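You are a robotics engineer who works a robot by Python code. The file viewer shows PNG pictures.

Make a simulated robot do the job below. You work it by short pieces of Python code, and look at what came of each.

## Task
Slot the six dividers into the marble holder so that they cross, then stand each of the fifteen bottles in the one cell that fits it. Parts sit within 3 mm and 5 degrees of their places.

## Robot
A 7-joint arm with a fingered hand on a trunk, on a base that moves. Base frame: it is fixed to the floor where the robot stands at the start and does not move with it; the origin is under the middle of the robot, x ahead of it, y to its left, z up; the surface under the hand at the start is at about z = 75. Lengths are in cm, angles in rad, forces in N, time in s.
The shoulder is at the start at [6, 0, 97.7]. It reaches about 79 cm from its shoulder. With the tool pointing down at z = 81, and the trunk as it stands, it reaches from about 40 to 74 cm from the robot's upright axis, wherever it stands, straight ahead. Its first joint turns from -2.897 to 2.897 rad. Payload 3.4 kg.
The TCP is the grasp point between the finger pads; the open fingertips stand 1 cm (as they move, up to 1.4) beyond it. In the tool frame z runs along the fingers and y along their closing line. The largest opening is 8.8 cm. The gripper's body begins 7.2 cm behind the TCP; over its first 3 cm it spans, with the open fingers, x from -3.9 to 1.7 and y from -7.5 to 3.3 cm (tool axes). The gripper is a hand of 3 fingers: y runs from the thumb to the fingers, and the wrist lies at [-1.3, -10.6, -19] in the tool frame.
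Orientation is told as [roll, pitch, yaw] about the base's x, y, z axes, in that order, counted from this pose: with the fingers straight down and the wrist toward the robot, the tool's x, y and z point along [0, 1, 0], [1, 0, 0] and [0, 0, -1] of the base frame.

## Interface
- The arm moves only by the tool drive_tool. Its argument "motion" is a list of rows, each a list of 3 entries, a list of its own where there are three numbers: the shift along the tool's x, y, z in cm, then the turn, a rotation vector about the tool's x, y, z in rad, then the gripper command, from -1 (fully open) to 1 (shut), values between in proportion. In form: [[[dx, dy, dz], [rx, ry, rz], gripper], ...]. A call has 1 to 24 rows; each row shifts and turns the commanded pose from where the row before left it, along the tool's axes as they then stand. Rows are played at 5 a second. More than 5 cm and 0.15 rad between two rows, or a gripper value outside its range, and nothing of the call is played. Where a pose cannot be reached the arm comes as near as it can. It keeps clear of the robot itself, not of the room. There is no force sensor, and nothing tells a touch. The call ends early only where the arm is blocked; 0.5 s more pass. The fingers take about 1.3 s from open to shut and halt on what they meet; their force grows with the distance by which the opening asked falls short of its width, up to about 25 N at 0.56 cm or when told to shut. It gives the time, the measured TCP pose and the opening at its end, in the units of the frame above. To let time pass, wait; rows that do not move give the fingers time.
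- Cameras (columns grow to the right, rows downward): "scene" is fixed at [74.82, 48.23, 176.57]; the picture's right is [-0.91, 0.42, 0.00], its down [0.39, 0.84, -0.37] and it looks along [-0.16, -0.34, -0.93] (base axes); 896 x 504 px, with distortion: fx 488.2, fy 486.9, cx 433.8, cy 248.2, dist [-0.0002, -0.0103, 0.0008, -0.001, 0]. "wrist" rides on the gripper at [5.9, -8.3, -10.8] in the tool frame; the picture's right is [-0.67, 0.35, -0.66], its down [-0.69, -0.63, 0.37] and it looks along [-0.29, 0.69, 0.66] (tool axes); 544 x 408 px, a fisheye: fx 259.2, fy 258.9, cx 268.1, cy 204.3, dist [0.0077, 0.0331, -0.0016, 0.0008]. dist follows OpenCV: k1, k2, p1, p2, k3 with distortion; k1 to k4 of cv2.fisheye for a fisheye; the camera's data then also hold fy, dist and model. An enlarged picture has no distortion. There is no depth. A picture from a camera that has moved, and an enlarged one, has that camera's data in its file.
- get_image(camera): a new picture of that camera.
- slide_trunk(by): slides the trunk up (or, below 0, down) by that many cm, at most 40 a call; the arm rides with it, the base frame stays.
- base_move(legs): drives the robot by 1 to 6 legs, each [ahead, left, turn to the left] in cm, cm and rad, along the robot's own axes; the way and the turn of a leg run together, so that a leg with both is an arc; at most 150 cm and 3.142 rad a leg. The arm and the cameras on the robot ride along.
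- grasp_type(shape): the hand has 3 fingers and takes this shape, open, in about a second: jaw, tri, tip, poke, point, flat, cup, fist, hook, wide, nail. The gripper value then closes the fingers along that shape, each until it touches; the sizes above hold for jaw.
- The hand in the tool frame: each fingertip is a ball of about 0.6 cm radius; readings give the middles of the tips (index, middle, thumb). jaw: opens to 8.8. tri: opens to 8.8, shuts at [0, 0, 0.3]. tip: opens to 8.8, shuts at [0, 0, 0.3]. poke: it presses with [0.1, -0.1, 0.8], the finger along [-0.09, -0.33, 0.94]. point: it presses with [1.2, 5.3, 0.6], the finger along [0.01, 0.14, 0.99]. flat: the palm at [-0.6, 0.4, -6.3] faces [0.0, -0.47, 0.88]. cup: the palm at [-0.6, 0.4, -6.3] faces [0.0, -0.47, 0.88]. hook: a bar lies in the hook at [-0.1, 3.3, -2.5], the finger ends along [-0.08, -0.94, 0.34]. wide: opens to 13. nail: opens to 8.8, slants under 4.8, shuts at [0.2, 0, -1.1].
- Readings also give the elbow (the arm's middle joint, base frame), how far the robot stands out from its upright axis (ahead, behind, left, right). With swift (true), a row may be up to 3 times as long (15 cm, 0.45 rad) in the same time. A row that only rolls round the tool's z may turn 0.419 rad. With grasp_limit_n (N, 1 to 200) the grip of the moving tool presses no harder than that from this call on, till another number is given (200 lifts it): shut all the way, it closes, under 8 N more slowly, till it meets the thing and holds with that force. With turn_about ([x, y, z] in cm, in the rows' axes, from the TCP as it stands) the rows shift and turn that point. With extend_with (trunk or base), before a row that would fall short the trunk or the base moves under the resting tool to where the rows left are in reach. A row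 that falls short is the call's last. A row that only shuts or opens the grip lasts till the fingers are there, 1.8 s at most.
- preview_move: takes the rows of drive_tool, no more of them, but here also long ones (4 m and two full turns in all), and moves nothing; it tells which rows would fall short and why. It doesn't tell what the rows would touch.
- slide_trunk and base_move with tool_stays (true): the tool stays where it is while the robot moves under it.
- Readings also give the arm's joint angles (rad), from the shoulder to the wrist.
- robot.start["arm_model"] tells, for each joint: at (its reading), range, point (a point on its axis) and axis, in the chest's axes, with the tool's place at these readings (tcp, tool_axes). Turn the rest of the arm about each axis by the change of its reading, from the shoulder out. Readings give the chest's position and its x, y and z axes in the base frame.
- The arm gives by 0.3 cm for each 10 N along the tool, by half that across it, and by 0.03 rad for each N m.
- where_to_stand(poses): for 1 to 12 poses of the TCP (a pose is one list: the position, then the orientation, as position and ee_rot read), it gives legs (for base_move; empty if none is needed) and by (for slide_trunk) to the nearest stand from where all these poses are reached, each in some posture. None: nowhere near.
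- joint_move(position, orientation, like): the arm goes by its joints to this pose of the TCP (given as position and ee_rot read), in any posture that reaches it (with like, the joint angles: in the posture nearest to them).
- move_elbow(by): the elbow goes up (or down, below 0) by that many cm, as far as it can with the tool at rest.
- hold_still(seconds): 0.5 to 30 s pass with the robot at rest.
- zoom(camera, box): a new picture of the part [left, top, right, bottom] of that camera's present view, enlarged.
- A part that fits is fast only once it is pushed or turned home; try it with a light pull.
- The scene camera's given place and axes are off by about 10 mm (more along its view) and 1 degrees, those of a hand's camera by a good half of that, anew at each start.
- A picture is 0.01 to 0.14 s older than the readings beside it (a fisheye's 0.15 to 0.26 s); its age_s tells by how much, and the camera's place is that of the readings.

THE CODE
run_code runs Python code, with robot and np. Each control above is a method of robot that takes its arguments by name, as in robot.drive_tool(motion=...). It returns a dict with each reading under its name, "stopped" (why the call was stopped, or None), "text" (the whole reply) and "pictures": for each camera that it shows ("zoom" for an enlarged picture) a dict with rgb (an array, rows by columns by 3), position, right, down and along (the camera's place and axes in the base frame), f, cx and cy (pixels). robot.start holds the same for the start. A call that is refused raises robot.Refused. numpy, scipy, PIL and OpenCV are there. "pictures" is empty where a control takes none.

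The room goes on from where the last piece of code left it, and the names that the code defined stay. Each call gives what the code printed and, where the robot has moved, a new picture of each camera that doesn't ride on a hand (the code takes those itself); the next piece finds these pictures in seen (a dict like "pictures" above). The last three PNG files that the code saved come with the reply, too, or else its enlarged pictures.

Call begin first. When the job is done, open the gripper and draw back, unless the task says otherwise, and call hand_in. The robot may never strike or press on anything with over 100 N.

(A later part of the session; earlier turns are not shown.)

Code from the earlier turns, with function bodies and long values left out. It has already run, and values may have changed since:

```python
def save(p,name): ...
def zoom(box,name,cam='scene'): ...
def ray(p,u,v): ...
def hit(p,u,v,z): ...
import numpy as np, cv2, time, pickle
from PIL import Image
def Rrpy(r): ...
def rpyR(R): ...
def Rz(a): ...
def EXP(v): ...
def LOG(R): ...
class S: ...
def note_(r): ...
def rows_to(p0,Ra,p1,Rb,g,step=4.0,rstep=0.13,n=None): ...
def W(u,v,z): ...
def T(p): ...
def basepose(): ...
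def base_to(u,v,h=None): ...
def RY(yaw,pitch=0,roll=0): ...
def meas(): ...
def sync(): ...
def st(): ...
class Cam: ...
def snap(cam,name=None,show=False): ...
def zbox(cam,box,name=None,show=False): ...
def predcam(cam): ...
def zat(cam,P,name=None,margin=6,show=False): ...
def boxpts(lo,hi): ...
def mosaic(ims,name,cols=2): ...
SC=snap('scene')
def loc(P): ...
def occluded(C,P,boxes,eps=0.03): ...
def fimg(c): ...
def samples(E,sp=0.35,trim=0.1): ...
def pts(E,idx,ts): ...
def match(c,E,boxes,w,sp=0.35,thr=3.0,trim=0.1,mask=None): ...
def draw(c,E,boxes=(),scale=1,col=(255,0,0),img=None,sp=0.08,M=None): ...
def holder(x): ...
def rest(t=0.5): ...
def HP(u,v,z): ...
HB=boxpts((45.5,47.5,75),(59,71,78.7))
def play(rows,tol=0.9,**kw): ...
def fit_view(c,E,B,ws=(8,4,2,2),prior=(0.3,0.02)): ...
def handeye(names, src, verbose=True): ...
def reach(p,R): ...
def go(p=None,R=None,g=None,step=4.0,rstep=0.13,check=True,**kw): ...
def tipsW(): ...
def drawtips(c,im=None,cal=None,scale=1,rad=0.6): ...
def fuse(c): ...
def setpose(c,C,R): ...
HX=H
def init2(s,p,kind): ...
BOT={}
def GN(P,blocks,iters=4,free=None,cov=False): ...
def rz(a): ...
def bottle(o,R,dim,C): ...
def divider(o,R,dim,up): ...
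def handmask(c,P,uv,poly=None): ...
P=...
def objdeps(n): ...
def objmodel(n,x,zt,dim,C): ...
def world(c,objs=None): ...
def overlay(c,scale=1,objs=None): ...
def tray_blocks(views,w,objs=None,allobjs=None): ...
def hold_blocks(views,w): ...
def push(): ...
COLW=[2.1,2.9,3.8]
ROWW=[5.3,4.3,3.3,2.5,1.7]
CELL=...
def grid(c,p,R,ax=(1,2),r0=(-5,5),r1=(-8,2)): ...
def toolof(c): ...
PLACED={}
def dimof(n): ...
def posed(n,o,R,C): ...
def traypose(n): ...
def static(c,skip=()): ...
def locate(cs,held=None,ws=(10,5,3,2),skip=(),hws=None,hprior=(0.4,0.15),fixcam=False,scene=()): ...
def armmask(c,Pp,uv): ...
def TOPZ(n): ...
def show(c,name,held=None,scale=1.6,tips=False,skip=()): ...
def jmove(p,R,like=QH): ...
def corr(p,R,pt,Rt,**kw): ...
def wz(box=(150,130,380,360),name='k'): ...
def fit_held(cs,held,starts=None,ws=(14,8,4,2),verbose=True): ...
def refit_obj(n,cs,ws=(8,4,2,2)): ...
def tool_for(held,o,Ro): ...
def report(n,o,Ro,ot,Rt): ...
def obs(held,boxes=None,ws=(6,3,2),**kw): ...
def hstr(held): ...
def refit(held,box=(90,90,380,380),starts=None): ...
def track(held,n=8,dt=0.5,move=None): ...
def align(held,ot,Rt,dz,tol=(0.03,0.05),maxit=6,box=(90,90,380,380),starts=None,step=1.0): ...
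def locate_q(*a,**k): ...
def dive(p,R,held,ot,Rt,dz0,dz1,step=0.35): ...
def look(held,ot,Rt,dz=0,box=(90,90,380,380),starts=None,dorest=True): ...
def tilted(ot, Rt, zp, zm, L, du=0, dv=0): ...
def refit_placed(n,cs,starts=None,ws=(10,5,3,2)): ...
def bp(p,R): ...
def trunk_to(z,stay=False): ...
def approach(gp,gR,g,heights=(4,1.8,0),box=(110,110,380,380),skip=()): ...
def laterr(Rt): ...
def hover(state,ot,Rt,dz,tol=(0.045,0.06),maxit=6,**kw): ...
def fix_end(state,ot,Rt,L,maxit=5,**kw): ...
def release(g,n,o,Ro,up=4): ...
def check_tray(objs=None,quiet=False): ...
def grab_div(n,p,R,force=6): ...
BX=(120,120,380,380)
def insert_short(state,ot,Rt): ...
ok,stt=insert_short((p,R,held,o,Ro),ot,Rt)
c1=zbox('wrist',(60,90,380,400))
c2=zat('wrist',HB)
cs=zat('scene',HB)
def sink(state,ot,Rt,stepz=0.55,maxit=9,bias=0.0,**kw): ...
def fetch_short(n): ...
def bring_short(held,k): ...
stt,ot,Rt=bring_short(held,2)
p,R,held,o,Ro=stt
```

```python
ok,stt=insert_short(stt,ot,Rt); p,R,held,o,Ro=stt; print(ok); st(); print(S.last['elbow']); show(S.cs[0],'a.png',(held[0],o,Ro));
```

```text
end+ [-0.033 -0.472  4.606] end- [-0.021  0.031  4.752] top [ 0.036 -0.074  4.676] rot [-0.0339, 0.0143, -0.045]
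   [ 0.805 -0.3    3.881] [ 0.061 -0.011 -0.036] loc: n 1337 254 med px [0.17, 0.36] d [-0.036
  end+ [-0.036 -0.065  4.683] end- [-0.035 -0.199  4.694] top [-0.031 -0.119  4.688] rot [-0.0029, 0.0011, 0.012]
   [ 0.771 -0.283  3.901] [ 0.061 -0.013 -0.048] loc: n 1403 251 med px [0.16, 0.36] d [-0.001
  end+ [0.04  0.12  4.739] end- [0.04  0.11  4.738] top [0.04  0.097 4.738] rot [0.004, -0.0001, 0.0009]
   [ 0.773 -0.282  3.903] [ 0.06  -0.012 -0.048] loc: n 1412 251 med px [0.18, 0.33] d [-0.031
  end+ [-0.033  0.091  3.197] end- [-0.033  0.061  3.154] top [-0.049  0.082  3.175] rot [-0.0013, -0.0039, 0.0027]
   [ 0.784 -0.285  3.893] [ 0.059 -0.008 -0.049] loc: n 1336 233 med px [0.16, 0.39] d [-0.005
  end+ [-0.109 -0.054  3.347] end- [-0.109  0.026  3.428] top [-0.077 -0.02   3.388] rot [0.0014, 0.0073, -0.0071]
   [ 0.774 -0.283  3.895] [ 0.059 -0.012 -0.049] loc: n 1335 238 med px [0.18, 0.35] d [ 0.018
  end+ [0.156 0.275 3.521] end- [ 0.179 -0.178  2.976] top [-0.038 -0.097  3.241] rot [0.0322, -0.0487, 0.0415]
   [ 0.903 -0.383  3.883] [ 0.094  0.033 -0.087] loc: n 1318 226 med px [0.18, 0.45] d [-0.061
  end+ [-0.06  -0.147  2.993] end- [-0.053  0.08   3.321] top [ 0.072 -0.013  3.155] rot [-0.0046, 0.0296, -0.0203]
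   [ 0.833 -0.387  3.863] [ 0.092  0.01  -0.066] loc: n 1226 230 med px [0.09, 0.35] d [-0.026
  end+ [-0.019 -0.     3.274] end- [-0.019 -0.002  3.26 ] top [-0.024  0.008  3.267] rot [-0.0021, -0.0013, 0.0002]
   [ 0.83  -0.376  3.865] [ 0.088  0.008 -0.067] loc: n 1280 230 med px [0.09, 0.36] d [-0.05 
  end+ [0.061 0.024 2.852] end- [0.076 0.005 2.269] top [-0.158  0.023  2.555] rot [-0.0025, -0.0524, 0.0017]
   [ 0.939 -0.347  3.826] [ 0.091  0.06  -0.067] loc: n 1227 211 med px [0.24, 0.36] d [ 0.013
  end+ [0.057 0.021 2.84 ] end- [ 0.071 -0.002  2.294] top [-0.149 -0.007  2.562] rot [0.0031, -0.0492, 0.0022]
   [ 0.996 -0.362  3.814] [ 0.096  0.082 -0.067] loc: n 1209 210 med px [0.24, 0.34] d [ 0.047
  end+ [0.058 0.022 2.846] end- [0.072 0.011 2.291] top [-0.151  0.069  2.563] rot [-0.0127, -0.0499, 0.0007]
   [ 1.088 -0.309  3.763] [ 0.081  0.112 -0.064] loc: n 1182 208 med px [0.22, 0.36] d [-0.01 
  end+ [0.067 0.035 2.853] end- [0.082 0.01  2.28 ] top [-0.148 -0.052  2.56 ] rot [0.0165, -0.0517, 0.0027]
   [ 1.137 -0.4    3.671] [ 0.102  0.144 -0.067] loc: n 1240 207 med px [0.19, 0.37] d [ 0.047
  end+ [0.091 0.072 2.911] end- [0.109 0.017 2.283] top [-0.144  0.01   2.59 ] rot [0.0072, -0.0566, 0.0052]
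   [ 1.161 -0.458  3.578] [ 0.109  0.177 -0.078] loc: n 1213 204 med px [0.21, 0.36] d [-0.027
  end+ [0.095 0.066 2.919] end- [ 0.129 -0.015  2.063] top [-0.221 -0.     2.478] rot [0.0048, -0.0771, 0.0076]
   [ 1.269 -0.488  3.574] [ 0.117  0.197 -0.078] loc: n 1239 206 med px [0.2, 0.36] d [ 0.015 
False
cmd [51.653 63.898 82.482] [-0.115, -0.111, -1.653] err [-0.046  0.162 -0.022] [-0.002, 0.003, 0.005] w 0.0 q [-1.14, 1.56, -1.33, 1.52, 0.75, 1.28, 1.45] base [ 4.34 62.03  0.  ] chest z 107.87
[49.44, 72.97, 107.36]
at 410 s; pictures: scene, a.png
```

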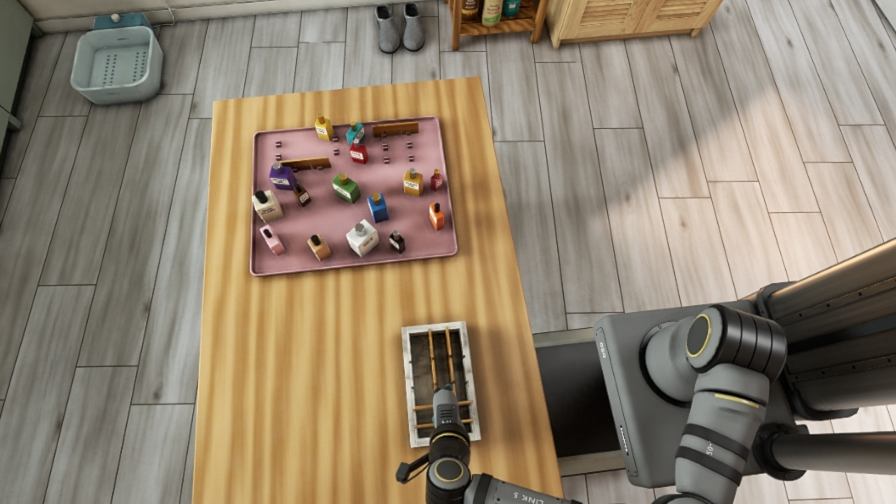

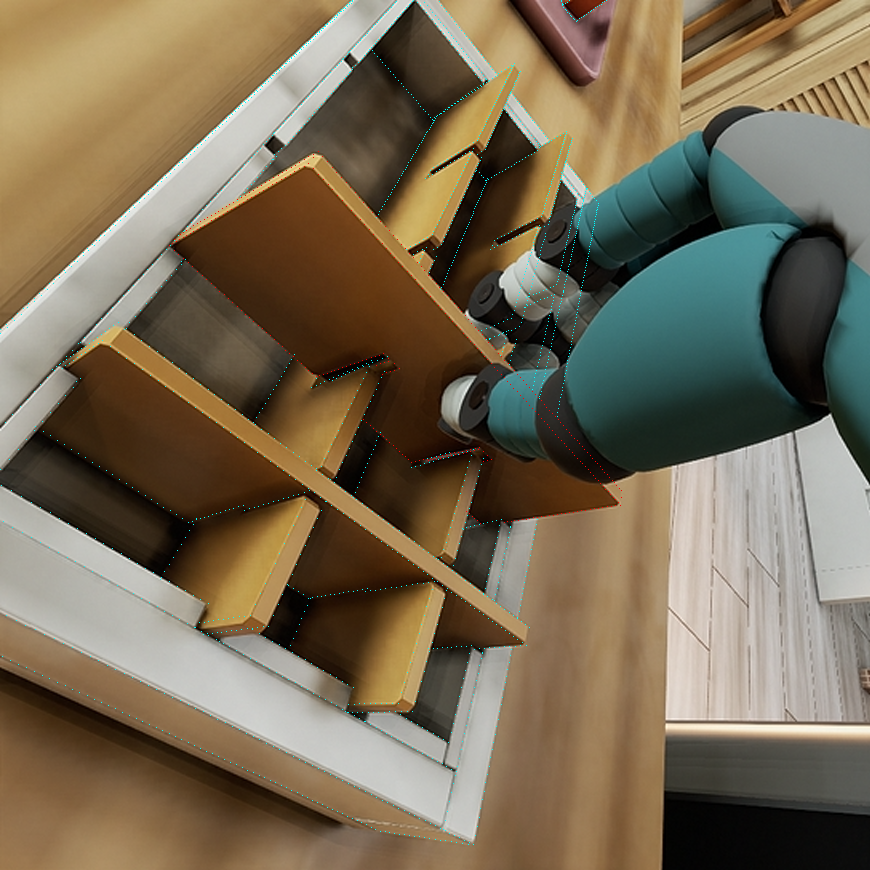

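```python
go(S.p+[-0.05,0,1.3],step=0.3); stt=look(held,ot,Rt,box=BX,starts=[[0,0,0,0,y,0] for y in (0,.04,-.04,.08,-.08)])
ot2=ot-Rt[:,0]*0.02
ok,stt=hover(stt,ot2,Rt,3.2,box=BX); p,R,held,o,Ro=stt; print(ok)
if ok:
    dive(p,R,held,ot2,Rt,S.e[:2,2].mean(),2.6); stt=look(held,ot,Rt,box=BX); p,R,held,o,Ro=stt
show(S.cs[0],'a.png',(held[0],o,Ro)); st()
```

```text
end+ [ 0.018 -0.363  3.851] end- [0.034 0.124 3.489] top [-0.111 -0.018  3.667] rot [-0.0232, -0.0318, -0.0442]
   [ 1.184 -0.349  3.672] [ 0.092  0.149 -0.027] loc: n 1309 248 med px [0.18, 0.46] d [-0.024
  end+ [-0.041 -0.001  3.206] end- [-0.041 -0.007  3.172] top [-0.054 -0.024  3.189] rot [0.0046, -0.0031, 0.0005]
   [ 1.189 -0.348  3.671] [ 0.091  0.152 -0.027] loc: n 1282 236 med px [0.17, 0.42] d [ 0.04 
True
  end+ [-0.123 -0.044  2.588] end- [-0.119 -0.075  2.862] top [-0.014 -0.099  2.724] rot [0.0093, 0.0246, 0.0026]
   [ 1.093 -0.397  3.671] [ 0.105  0.125 -0.032] loc: n 1260 229 med px [0.19, 0.44] d [-0.007
cmd [51.728 63.921 82.749] [-0.151, -0.094, -1.606] err [-0.056 -0.092  0.131] [-0.005, -0.002, 0.003] w 0.0 q [-1.13, 1.53, -1.32, 1.53, 0.74, 1.26, 1.39] base [ 4.34 62.03  0.  ] chest z 107.99
at 415 s; pictures: scene, a.png
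```

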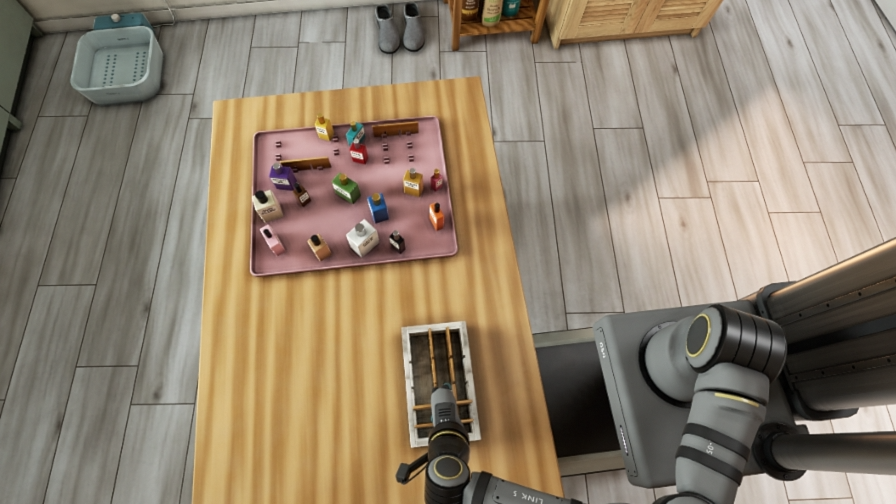

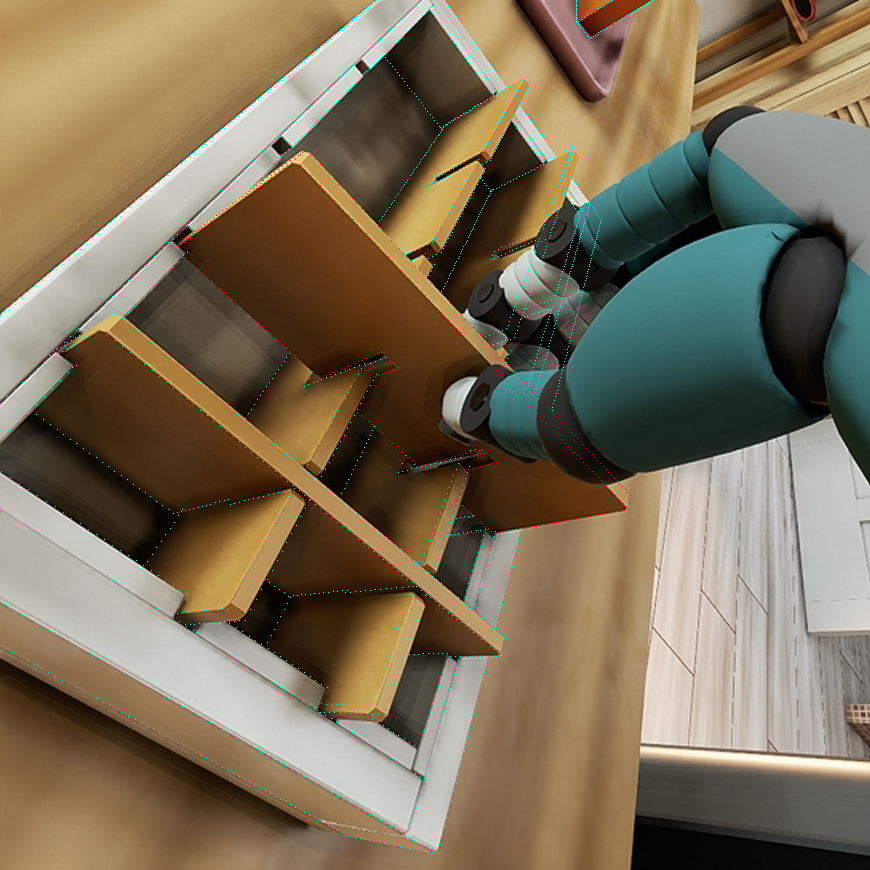

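```python
def fix_end(state,ot,Rt,L,maxit=4,**kw):
    for it in range(maxit):
        z=S.e[:2,2]
        if z.max()<2.78: return True,state
        hi=int(np.argmax(z)); d=-S.e[hi,:2]
        go(S.p+rz(HX[2])@np.r_[d,-0.03 if z.min()>2.4 else 0.1])
        state=look(state[2],ot,Rt,**kw)
    return S.e[:2,2].max()<2.78,state
ok,stt=fix_end(stt,ot,Rt,11.1,box=BX); print(ok)
if ok: ok,stt=sink(stt,ot,Rt,box=BX)
p,R,held,o,Ro=stt; print(ok); st(); show(S.cs[0],'a.png',(held[0],o,Ro));
```

```text
end+ [-0.105  0.028  2.516] end- [-0.099 -0.076  2.859] top [0.031 0.008 2.685] rot [-0.007, 0.0309, 0.0094]
   [ 1.046 -0.344  3.703] [ 0.087  0.119 -0.038] loc: n 1250 219 med px [0.15, 0.39] d [ 0.064
  end+ [0.01  0.021 2.61 ] end- [0.011 0.01  2.8  ] top [0.084 0.086 2.704] rot [-0.016, 0.0172, 0.0012]
   [ 1.037 -0.302  3.688] [ 0.079  0.132 -0.029] loc: n 1245 219 med px [0.17, 0.42] d [-0.026
  end+ [0.004 0.012 2.599] end- [0.006 0.008 2.81 ] top [0.087 0.079 2.703] rot [-0.0157, 0.0191, 0.0005]
   [ 1.025 -0.295  3.697] [ 0.079  0.13  -0.029] loc: n 1248 218 med px [0.2, 0.43] d [-0.021 
  end+ [-0.02  -0.019  2.391] end- [-0.011 -0.06   2.823] top [0.152 0.109 2.601] rot [-0.0338, 0.0391, 0.0043]
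   [ 0.988 -0.266  3.723] [ 0.061  0.111 -0.033] loc: n 1241 216 med px [0.22, 0.45] d [-0.048
False
False
cmd [51.931 64.051 82.629] [-0.151, -0.094, -1.606] err [ 0.001 -0.148  0.011] [-0.005, -0.002, 0.001] w 0.0 q [-1.12, 1.53, -1.32, 1.52, 0.74, 1.27, 1.4] base [ 4.33 62.03  0.  ] chest z 107.98
at 418 s; pictures: scene, a.png
```

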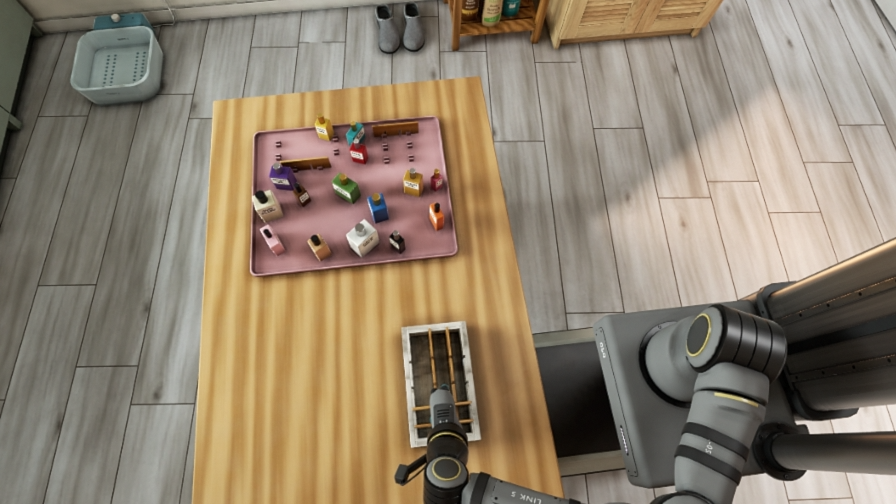

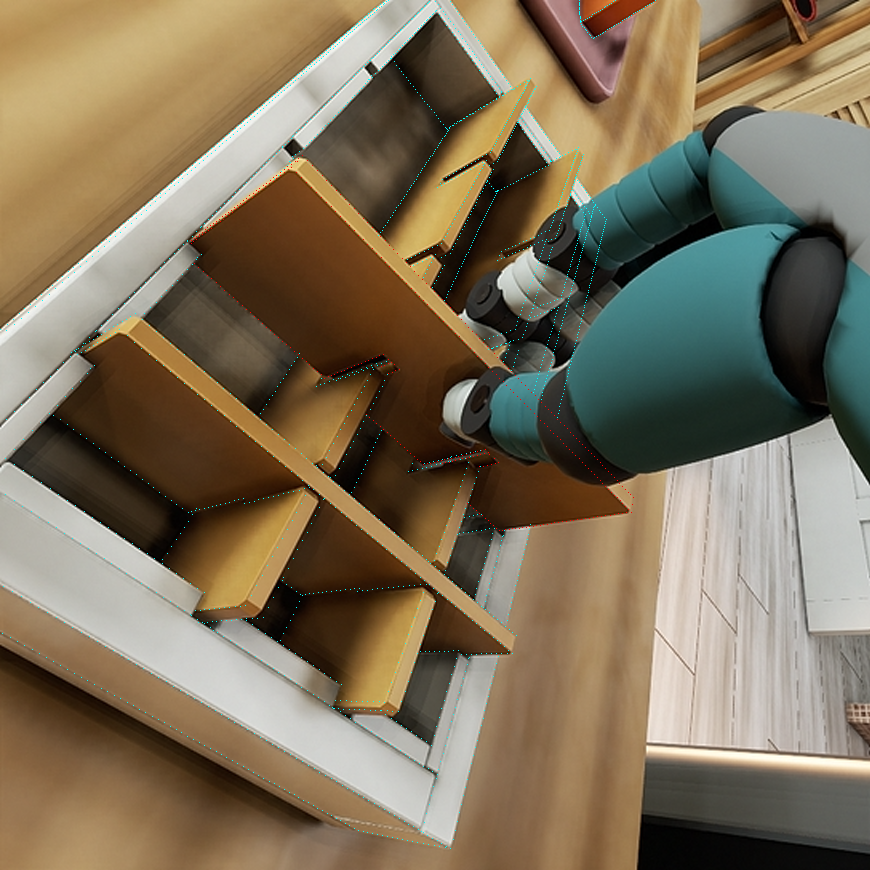

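```python
go(S.p+[-0.03,-0.02,-0.3],step=0.15); stt=look(held,ot,Rt,box=BX); p,R,held,o,Ro=stt
q=o+Ro@np.array([-5.5,0,0]); c=zat('wrist',[q-1.2,q+1.2],margin=15); c.d=S.cs[0].d; show(c,'a.png',(held[0],o,Ro)); Image.fromarray(c.rgb).save('b.png')
```

```text
end+ [0.023 0.004 2.391] end- [ 0.024 -0.036  2.415] top [0.032 0.206 2.397] rot [-0.0513, 0.0026, 0.0037]
   [ 1.102 -0.242  3.703] [ 0.044  0.147 -0.029] loc: n 1232 212 med px [0.15, 0.4] d [-0.006
at 420 s; pictures: scene, a.png, b.png
```

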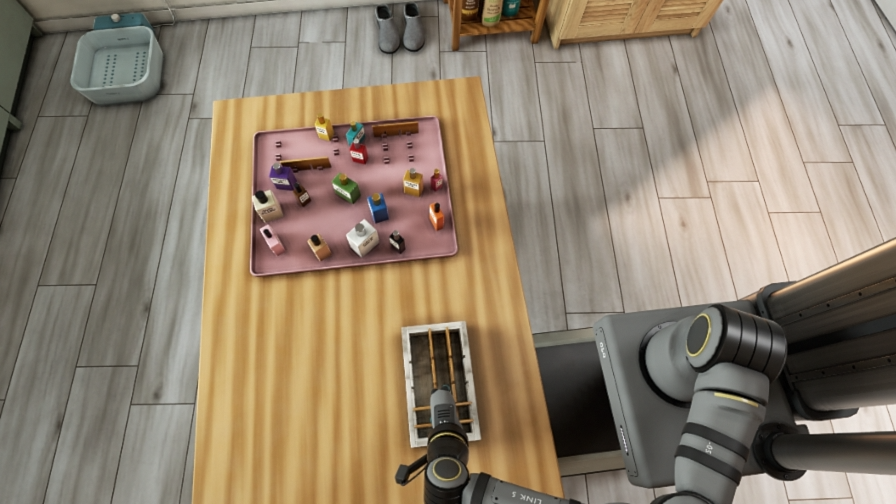

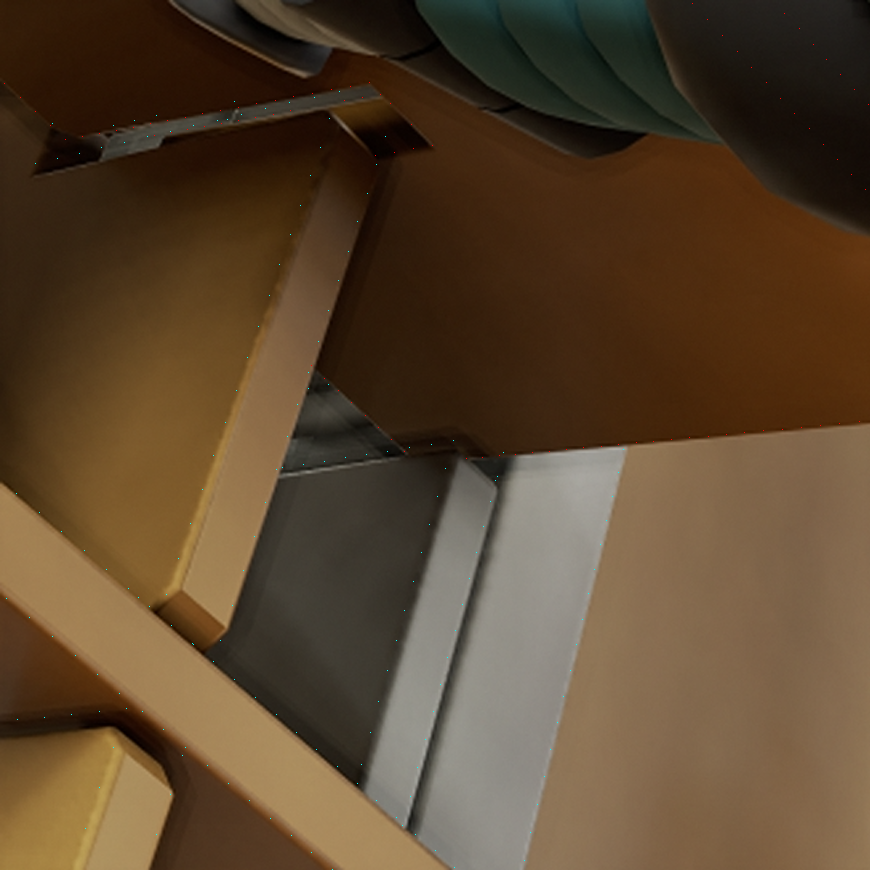

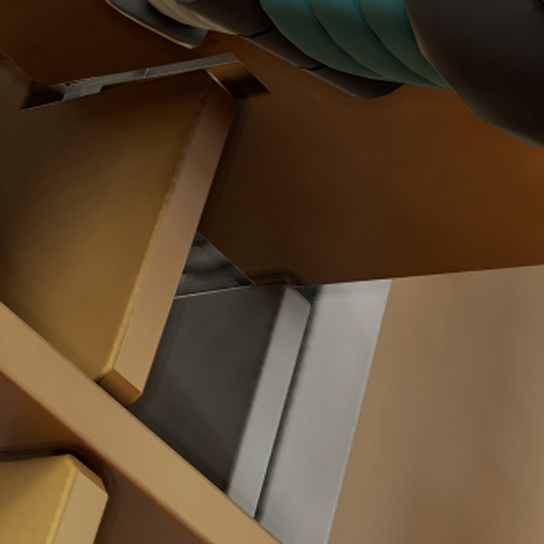

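```python
go(S.p+[0,-0.22,0]); stt=look(held,ot,Rt,box=BX)
for k in range(3):
    p,R,held,o,Ro=stt; e=S.e
    go(S.p+rz(HX[2])@np.array([-e[2,0],-0.03-e[2,1],-0.45]),step=0.2); stt=look(held,ot,Rt,box=BX)
    if abs(S.e[0,2]-S.e[1,2])>0.5 or S.e[2,2]>e[2,2]-0.15: break
p,R,held,o,Ro=stt; show(S.cs[0],'a.png',(held[0],o,Ro)); st()
```

```text
end+ [-0.009 -0.026  2.078] end- [-0.004 -0.056  2.392] top [ 0.116 -0.073  2.233] rot [0.0077, 0.0282, 0.0026]
   [ 1.039 -0.428  3.752] [ 0.102  0.122 -0.032] loc: n 1216 204 med px [0.23, 0.34] d [ 0.005
  end+ [-0.007 -0.073  1.707] end- [-0.007 -0.023  1.8  ] top [ 0.028 -0.204  1.751] rot [0.0361, 0.0079, -0.0047]
   [ 1.133 -0.521  3.731] [ 0.132  0.14  -0.027] loc: n 1213 184 med px [0.26, 0.42] d [-0.019
  end+ [0.013 0.038 1.422] end- [ 0.013 -0.027  1.401] top [0.005 0.053 1.411] rot [-0.011, -0.0018, 0.0058]
   [ 1.186 -0.39   3.696] [ 0.084  0.152 -0.033] loc: n 1192 171 med px [0.16, 0.34] d [ 0.096
  end+ [-0.008  0.069  1.068] end- [-0.008 -0.03   1.024] top [-0.025  0.036  1.046] rot [-0.0039, -0.0039, 0.0089]
   [ 1.199 -0.438  3.67 ] [ 0.091  0.154 -0.037] loc: n 1158 160 med px [0.17, 0.35] d [ 0.079
cmd [51.753 63.946 80.979] [-0.151, -0.094, -1.606] err [-0.127  0.025  0.221] [-0.005, -0.002, 0.003] w 0.0 q [-1.12, 1.58, -1.31, 1.51, 0.78, 1.25, 1.4] base [ 4.33 62.03  0.  ] chest z 108.1
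at 425 s; pictures: scene, a.png
```

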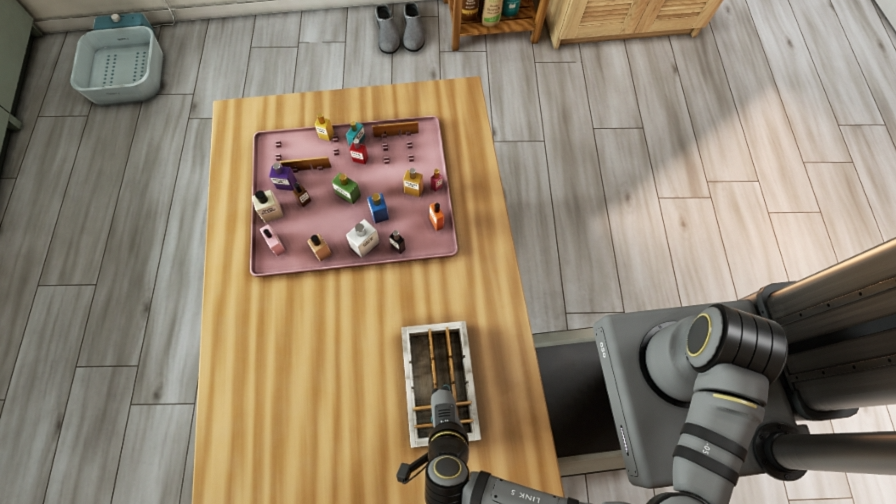

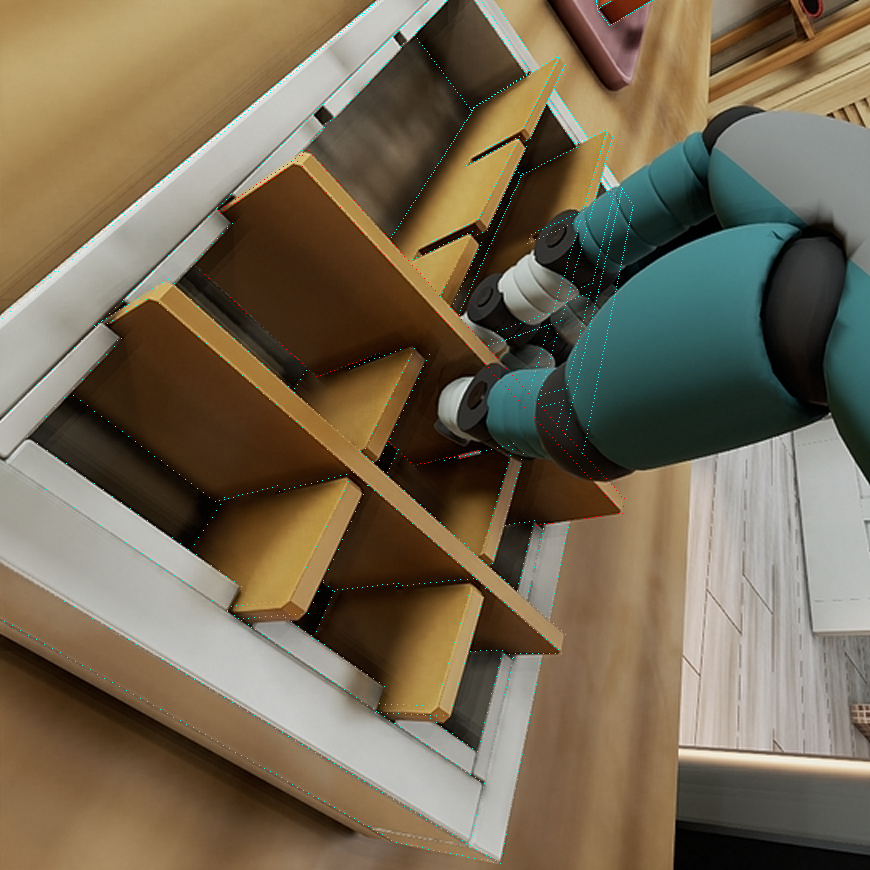

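```python
go(S.p+[0,0,-0.5],step=0.2)
release(0.78,'S2',ot,Rt,up=5)
def survey(names=None,views=((-3,2,90,-1.2),(-6,-10,92,0.2))):
    cs=[]
    for u,v,z,yaw in views:
        go(HP(u,v,z),RY(yaw)); rest(); c=zat('wrist',boxpts((45.5,47.5,76),(59,71,82))); locate_q([c],ws=(8,5,3,2)); cs.append(c)
    for n in (names or list(PLACED)): refine_placed(n,cs)
    return cs
def target(n):
    if n in BOT:
        i,j=CELL[n]; ub=[-5.251,HX[12],HX[13],5.251]; vb=[-10.091]+list(HX[14:18])+[10.091]
        u0=ub[j]+(0.195 if j>0 else 0); u1=ub[j+1]-(0.195 if j<2 else 0); v0=vb[i]+(0.195 if i>0 else 0); v1=vb[i+1]-(0.195 if i<4 else 0)
        return HP((u0+u1)/2,(v0+v1)/2,HX[9]),rz(HX[2]+(np.pi/2 if ROWW[i]>COLW[j] else 0))
    if n[0]=='L': return HP(HX[12] if n=='LA' else HX[13],0,HX[9]),rz(HX[2]-np.pi/2)
    return HP(0,HX[14+{'S3':3,'S2':2,'S1':1,'S4':0}[n]],HX[9]),rz(HX[2])
def refine_placed(n,cs,ws=(6,4,2,2),prior=(0.2,0.03)):
    o0,R0_=PLACED[n]; Q={'x':np.zeros(6)}
    f=lambda x:(o0+x[:3],EXP(x[3:])@R0_)
    for w in ws:
        bl=[(lambda x:x/np.r_[[prior[0]]*3,[prior[1]]*3],['x'],None)]
        for c in cs:
            C=c.pose()[0]; B=static(c,skip=(n,))[1]; e,b=posed(n,*f(Q['x']),C); M=match(c,e,B+b,w,sp=0.15,thr=4,trim=0.15,mask=handmask)
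            if len(M[0]): bl.append((lambda x,c=c,M=M,C=C,sg=max(.7,w/4):((c.proj(pts(posed(n,*f(x),C)[0],M[0],M[1]))-M[2])*M[3]).sum(1)/sg,['x'],M[4]*0.3))
        GN(Q,bl,3)
    PLACED[n]=f(Q['x']); ot_,Rt_=target(n); o,Ro=PLACED[n]
    if n in BOT and (Ro[:,0]@Rt_[:,0])<0: Rt_=Rt_@rz(np.pi)
    print(n,[(len(b[2]),round(float(np.median(abs(b[0](Q['x'])))*.7),2)) for b in bl[1:]],end=''); report(n,o,Ro,ot_,Rt_)
cs=survey(); show(cs[0],'a.png'); show(cs[1],'b.png');
```

```text
LA [(441, 0.22), (516, 0.08)]  end+ [-0.006  0.026  0.011] end- [-0.011  0.026  0.015] top [0.008 0.025 0.013] rot [0.0002, 0.0039, 0.0003]
LB [(470, 0.19), (432, 0.1)]  end+ [-0.022  0.042 -0.017] end- [ 0.018  0.042 -0.002] top [-0.006  0.039 -0.01 ] rot [0.0007, -0.0011, -0.0019]
S3 [(258, 0.09), (230, 0.1)]  end+ [-0.032 -0.002  0.016] end- [-0.032  0.008  0.01 ] top [-0.035 -0.003  0.013] rot [0.0013, -0.0005, -0.0009]
S2 [(247, 0.07), (215, 0.15)]  end+ [-0.03  -0.027 -0.015] end- [-0.03  -0.034  0.003] top [-0.023 -0.009 -0.006] rot [-0.0049, 0.0017, 0.0006]
at 436 s; pictures: scene, a.png, b.png
```

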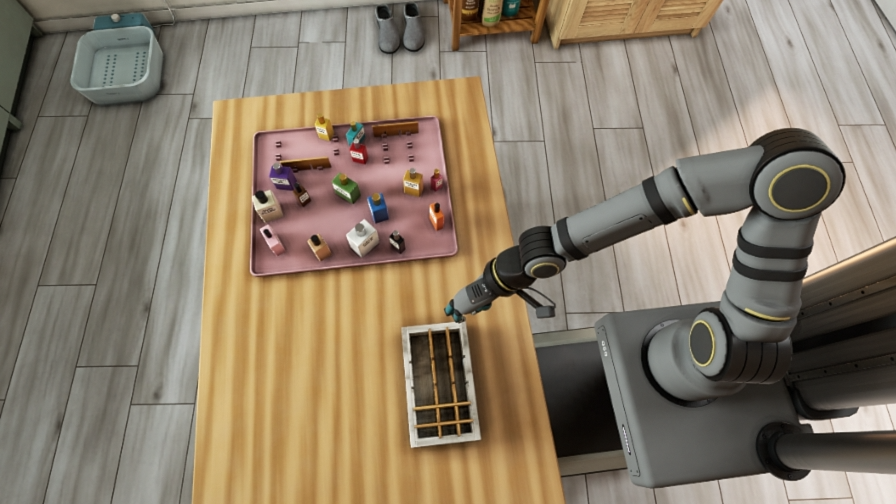

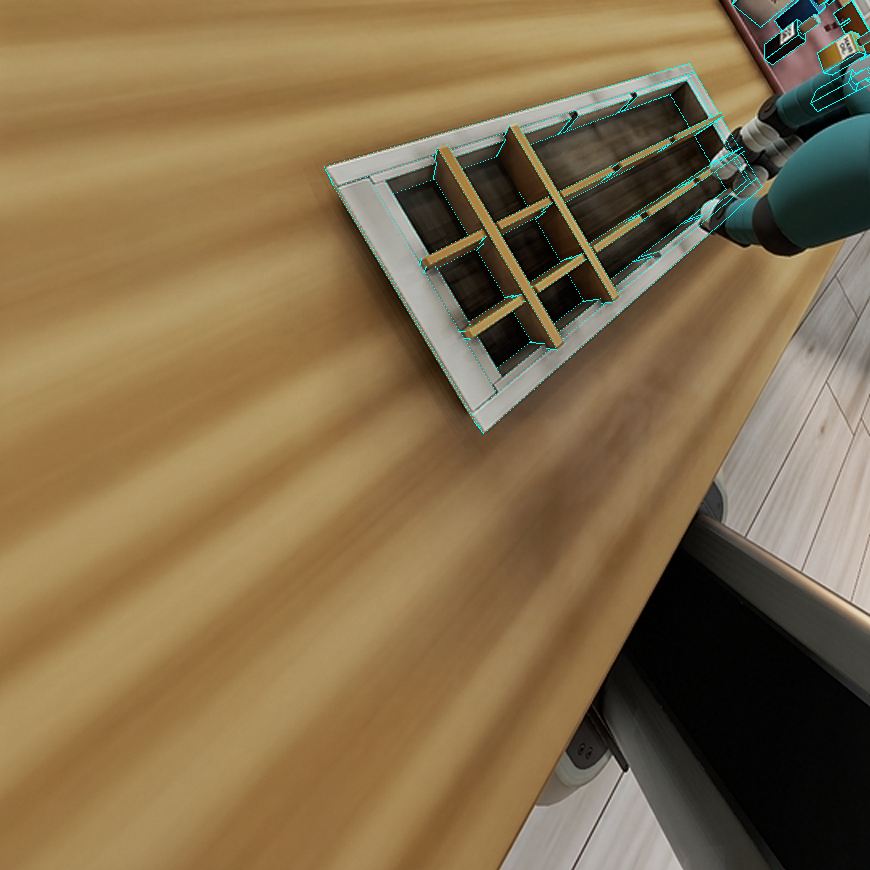

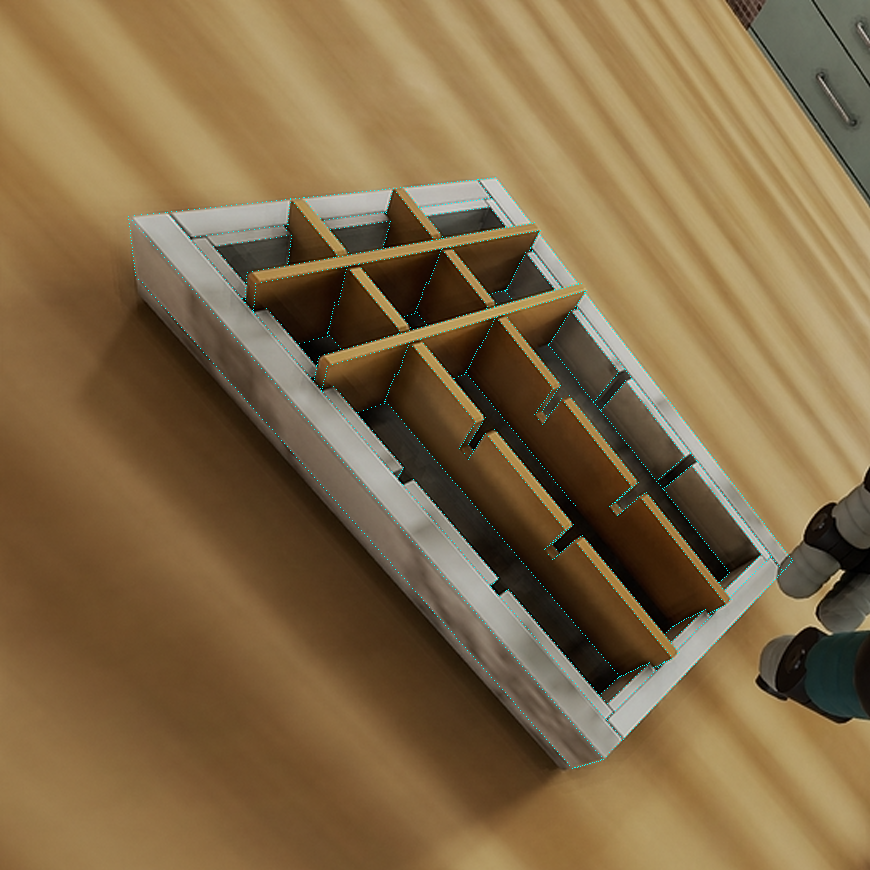

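```python
def insert_short(state,ot,Rt):
    ok,state=hover(state,ot,Rt,4.7,tol=(0.12,0.12),maxit=3,box=BX)
    ok,state=hover(state,ot,Rt,3.2,box=BX,maxit=8); p,R,held,o,Ro=state
    if not ok: return False,state
    dive(p,R,held,ot,Rt,S.e[:2,2].mean(),2.6); state=look(held,ot,Rt,box=BX)
    ok,state=fix_end(state,ot,Rt,11.1,box=BX)
    if not ok: return False,state
    for k in range(7):
        e=S.e.copy()
        if e[2,2]<1.1: go(S.p+[0,0,0.3-e[2,2]],step=0.2); return True,state
        go(S.p+rz(HX[2])@np.array([-0.7*e[2,0],-0.7*e[2,1],-0.45]),step=0.2); state=look(state[2],ot,Rt,box=BX)
        if abs(S.e[0,2]-S.e[1,2])>0.6 or S.e[2,2]>e[2,2]-0.12: break
    return False,state
go(S.p+[0,-4,4])
held=fetch_short('S1'); stt,ot,Rt=bring_short(held,1)
ok,stt=insert_short(stt,ot,Rt); p,R,held,o,Ro=stt; print(ok); st(); print(S.last['elbow']); show(S.cs[0],'a.png',(held[0],o,Ro));
```

```text
base [ 4.042 -5.475  0.001]
cmd [52.667 -1.897 94.332] [0.0, 0.0, 1.574] err [-0.148  0.036 -0.052] [-0.001, 0.007, -0.001] w 0.73 q [0.35, 0.61, 0.26, 1.6, 0.55, 1.12, -1.99] base [ 4.04 -5.43  0.  ] chest z 108.83
tray doubts [('sun', 0.45, 231)]
  at [ 0.086 -0.048  3.909] [-0.005, 0.0, 0.0] loc: n 1304 0 med px [0.32] d [ 
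  at [-0.011  0.083  1.845] [0.005, 0.0, 0.0] loc: n 1033 0 med px [0.37] d [ 
  at [-0.088  0.042  0.479] [-0.005, 0.001, 0.0] loc: n 821 0 med px [0.41] d [ 0
  at [ 0.014 -0.042 -0.009] [0.003, -0.0, 0.0] loc: n 761 0 med px [0.38] d [ 0
0.0 [[0.82, 0.49, 0.4], [-0.71, 0.51, 0.32], [0.02, -0.64, 0.29]]
loc: n 365 0 med px [0.41] d [ 0.012  0.049 -0.065 -0.002 -0.001  0.001] tool [56.76  -1.939 80.964] [-0.0013, -0.0031, 1.5745]
scores [95, 93, 37, 43, 95, 95] h [ 0.06   0.087 -0.092  0.108  0.05   0.105]
loc: n 364 200 med px [0.25, 0.41] d [ 0.013  0.05  -0.07  -0.002 -0.001  0.001] tool [56.761 -1.938 80.959] [-0.0013, -0.0031, 1.5745]
held [ 0.731 -0.266  3.679] [ 0.11  -0.049 -0.106] [[0.82, 0.49, 0.4], [-0.74, 0.76, 0.3], [0.02, -0.64, 0.29]]
[56.035 -2.196 77.278]
loc: n 1478 0 med px [0.32] d [ 0.043  0.021  0.051 -0.     0.001 -0.   ] tool [56.552 -1.946 92.051] [-0.0004, -0.0047, 1.5746]
scores [130, 102, 130] h [-0.042 -0.193  0.048 -0.088 -0.055 -0.004]
loc: n 1478 236 med px [0.13, 0.32] d [ 0.043  0.021  0.051 -0.     0.001 -0.   ] tool [56.553 -1.946 92.052] [-0.0004, -0.0047, 1.5746]
held [ 0.913 -0.174  3.747] [ 0.024  0.011 -0.101] [[0.82, 0.49, 0.4], [-0.82, 0.68, 0.31], [0.02, -0.64, 0.29]]
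[55.642 -2.106 88.304]
base [ 3.637 57.255 -0.006]
cmd [51.378 59.968 87.02 ] [-0.009, -0.025, -1.682] err [ 0.045 -0.072 -0.18 ] [-0.001, -0.001, 0.002] w 0.08 q [-1.2, 1.41, -1.34, 1.66, 0.74, 1.2, 1.47] base [ 3.62 57.23 -0.01] chest z 108.98
  end+ [-0.135  0.152  6.571] end- [-0.127 -0.119  6.888] top [-0.004 -0.11   6.726] rot [0.0299, 0.0286, 0.0239]
   [ 0.789 -0.292  3.846] [ 0.053 -0.019 -0.122] loc: n 1323 238 med px [0.11, 0.32] d [ 0.013
  end+ [-0.053  0.052  4.775] end- [-0.053  0.086  4.794] top [-0.046  0.077  4.785] rot [-0.0019, 0.0017, -0.003]
   [ 0.79  -0.29   3.833] [ 0.049 -0.019 -0.123] loc: n 1266 238 med px [0.13, 0.34] d [ 0.047
  end+ [-0.01  -0.05   3.306] end- [-0.01   0.025  3.321] top [-0.005 -0.069  3.313] rot [0.0131, 0.0012, -0.0067]
   [ 0.795 -0.329  3.802] [ 0.064 -0.018 -0.12 ] loc: n 1169 229 med px [0.1, 0.34] d [ 0.016 
  end+ [-0.041 -0.038  3.176] end- [-0.041 -0.065  3.198] top [-0.032 -0.069  3.187] rot [0.004, 0.002, 0.0024]
   [ 0.794 -0.329  3.803] [ 0.065 -0.019 -0.119] loc: n 1164 228 med px [0.11, 0.37] d [0.024 
  end+ [0.142 0.086 3.264] end- [0.143 0.056 3.16 ] top [0.102 0.081 3.212] rot [-0.0025, -0.0093, 0.0026]
   [ 0.793 -0.317  3.8  ] [ 0.06  -0.019 -0.12 ] loc: n 1150 222 med px [0.11, 0.34] d [-0.04 
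  end+ [-0.026 -0.     3.148] end- [-0.026 -0.025  3.168] top [-0.018 -0.019  3.158] rot [0.0015, 0.0018, 0.0022]
   [ 0.795 -0.33   3.801] [ 0.064 -0.019 -0.119] loc: n 1155 225 med px [0.1, 0.35] d [ 0.023 
  end+ [-0.072 -0.03   2.619] end- [-0.072 -0.039  2.664] top [-0.054 -0.047  2.642] rot [0.003, 0.004, 0.0008]
   [ 0.789 -0.32   3.819] [ 0.066 -0.021 -0.118] loc: n 1131 212 med px [0.12, 0.34] d [ 0.081
  end+ [0.017 0.008 2.174] end- [0.017 0.036 2.199] top [0.027 0.035 2.187] rot [-0.0031, 0.0023, -0.0025]
   [ 0.797 -0.309  3.802] [ 0.06  -0.019 -0.115] loc: n 1091 190 med px [0.14, 0.36] d [ 0.01 
  end+ [0.097 0.127 1.795] end- [0.098 0.    1.642] top [0.036 0.182 1.716] rot [-0.0276, -0.0137, 0.0112]
   [ 0.859 -0.316  3.71 ] [ 0.036 -0.004 -0.128] loc: n 1065 182 med px [0.19, 0.28] d [-0.016
  end+ [0.107 0.172 1.499] end- [ 0.115 -0.091  1.183] top [-0.013  0.075  1.339] rot [-0.0087, -0.0285, 0.0235]
   [ 0.914 -0.426  3.679] [ 0.057  0.012 -0.139] loc: n 1031 183 med px [0.27, 0.34] d [ 0.128
  end+ [-0.092  0.087  1.007] end- [-0.09   0.139  1.161] top [-0.031  0.049  1.083] rot [0.0148, 0.0137, -0.0047]
   [ 0.748 -0.542  3.585] [ 0.078 -0.033 -0.112] loc: n 1006 149 med px [0.1, 0.36] d [ 0.035 
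True
cmd [51.396 59.902 80.133] [0.022, -0.065, -1.704] err [-0.098 -0.047 -0.043] [0.004, -0.003, 0.004] w 0.0 q [-1.18, 1.56, -1.25, 1.6, 0.82, 1.12, 1.59] base [ 3.62 57.24 -0.01] chest z 109.02
[46.8, 69.06, 108.38]
at 483 s; pictures: scene, a.png
```

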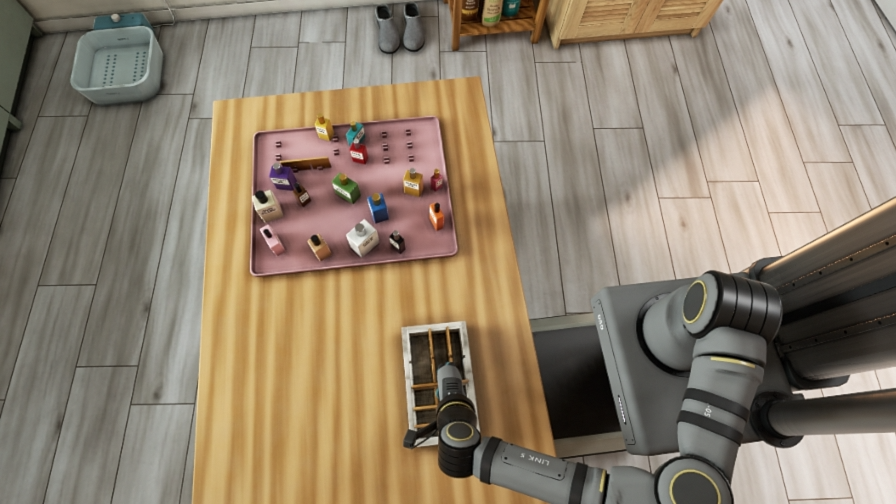

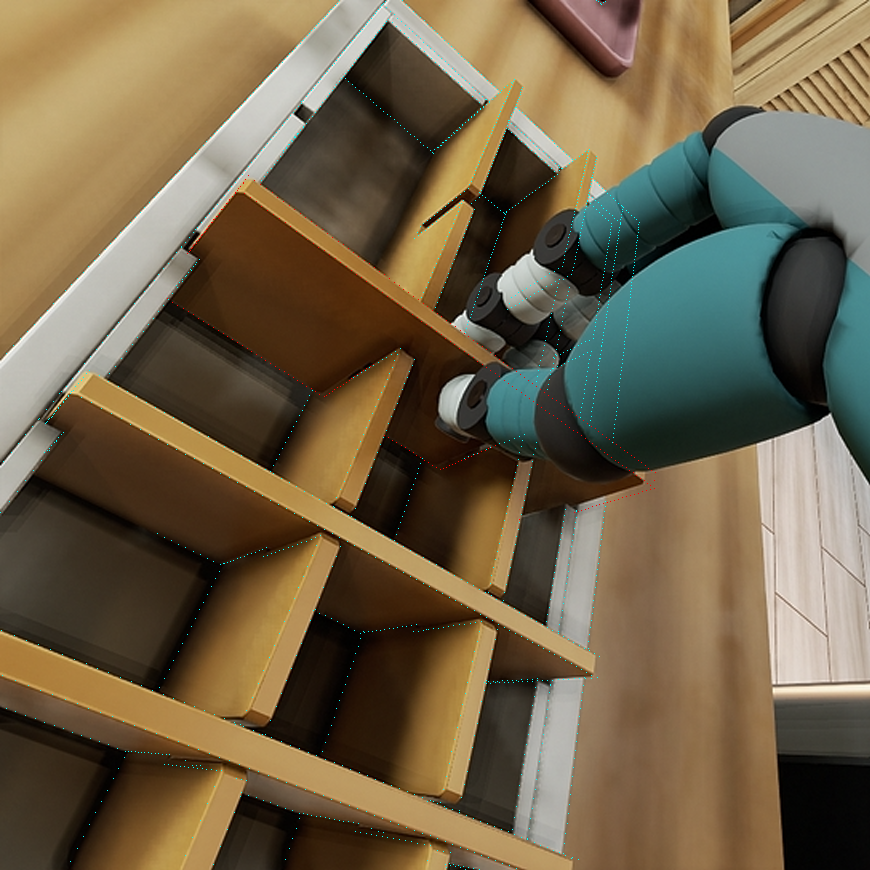

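```python
release(0.78,'S1',ot,Rt,up=5)
cs=survey(views=((-8,4,92,-0.8),(-6,-10,92,0.2))); show(cs[1],'b.png');
go(S.p+[0,-4,6])
zbox('scene',[330,0,760,130],'fl',show=True)
for uv in [(450,50),(457,50),(537,42),(553,47),(640,38),(700,35),(388,54),(415,52)]: print(uv,SC.hit(*uv,0))
for uv in [(213,101),(480,77),(560,500),(193,500)]: print(uv,SC.hit(*uv,75.2))
print(S.last['stands out'])
```

```text
LA [(305, 0.11), (379, 0.1)]  end+ [-0.01  -0.036 -0.038] end- [-0.023 -0.036 -0.033] top [ 0.024 -0.037 -0.036] rot [0.0004, 0.0092, 0.0006]
LB [(474, 0.1), (473, 0.1)]  end+ [-0.011 -0.029 -0.013] end- [ 0.002 -0.029  0.005] top [ 0.001 -0.033 -0.004] rot [0.0009, 0.0012, -0.0006]
S3 [(257, 0.16), (225, 0.11)]  end+ [-0.034  0.02   0.005] end- [-0.034  0.038  0.028] top [-0.025 -0.013  0.016] rot [0.0095, 0.002, -0.0016]
S2 [(254, 0.14), (228, 0.13)]  end+ [-0.009 -0.001 -0.004] end- [-0.009  0.     0.033] top [0.005 0.009 0.014] rot [-0.0023, 0.0033, -0.0002]
S1 [(248, 0.1), (241, 0.19)]  end+ [-0.068  0.069 -0.003] end- [-0.068  0.083  0.029] top [-0.056 -0.039  0.012] rot [0.0267, 0.0025, -0.0013]
(450, 50) [ 26.846 -99.791   0.   ]
(457, 50) [ 23.567 -99.45    0.   ]
(537, 42) [ -14.979 -100.43     0.   ]
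(553, 47) [-21.95 -96.61   0.  ]
(640, 38) [-64.854 -97.921   0.   ]
(700, 35) [-94.543 -96.937   0.   ]
(388, 54) [  56.02  -100.394    0.   ]
(415, 52) [  43.342 -100.285    0.   ]
(213, 101) [101.75  -17.426  75.2  ]
(480, 77) [ 32.235 -17.878  75.2  ]
(560, 500) [32.092 83.011 75.2  ]
(193, 500) [100.527  75.147  75.2  ]
[46.9, 27.1, 27.1, 27.3]
at 493 s; pictures: scene, b.png, fl.png
```

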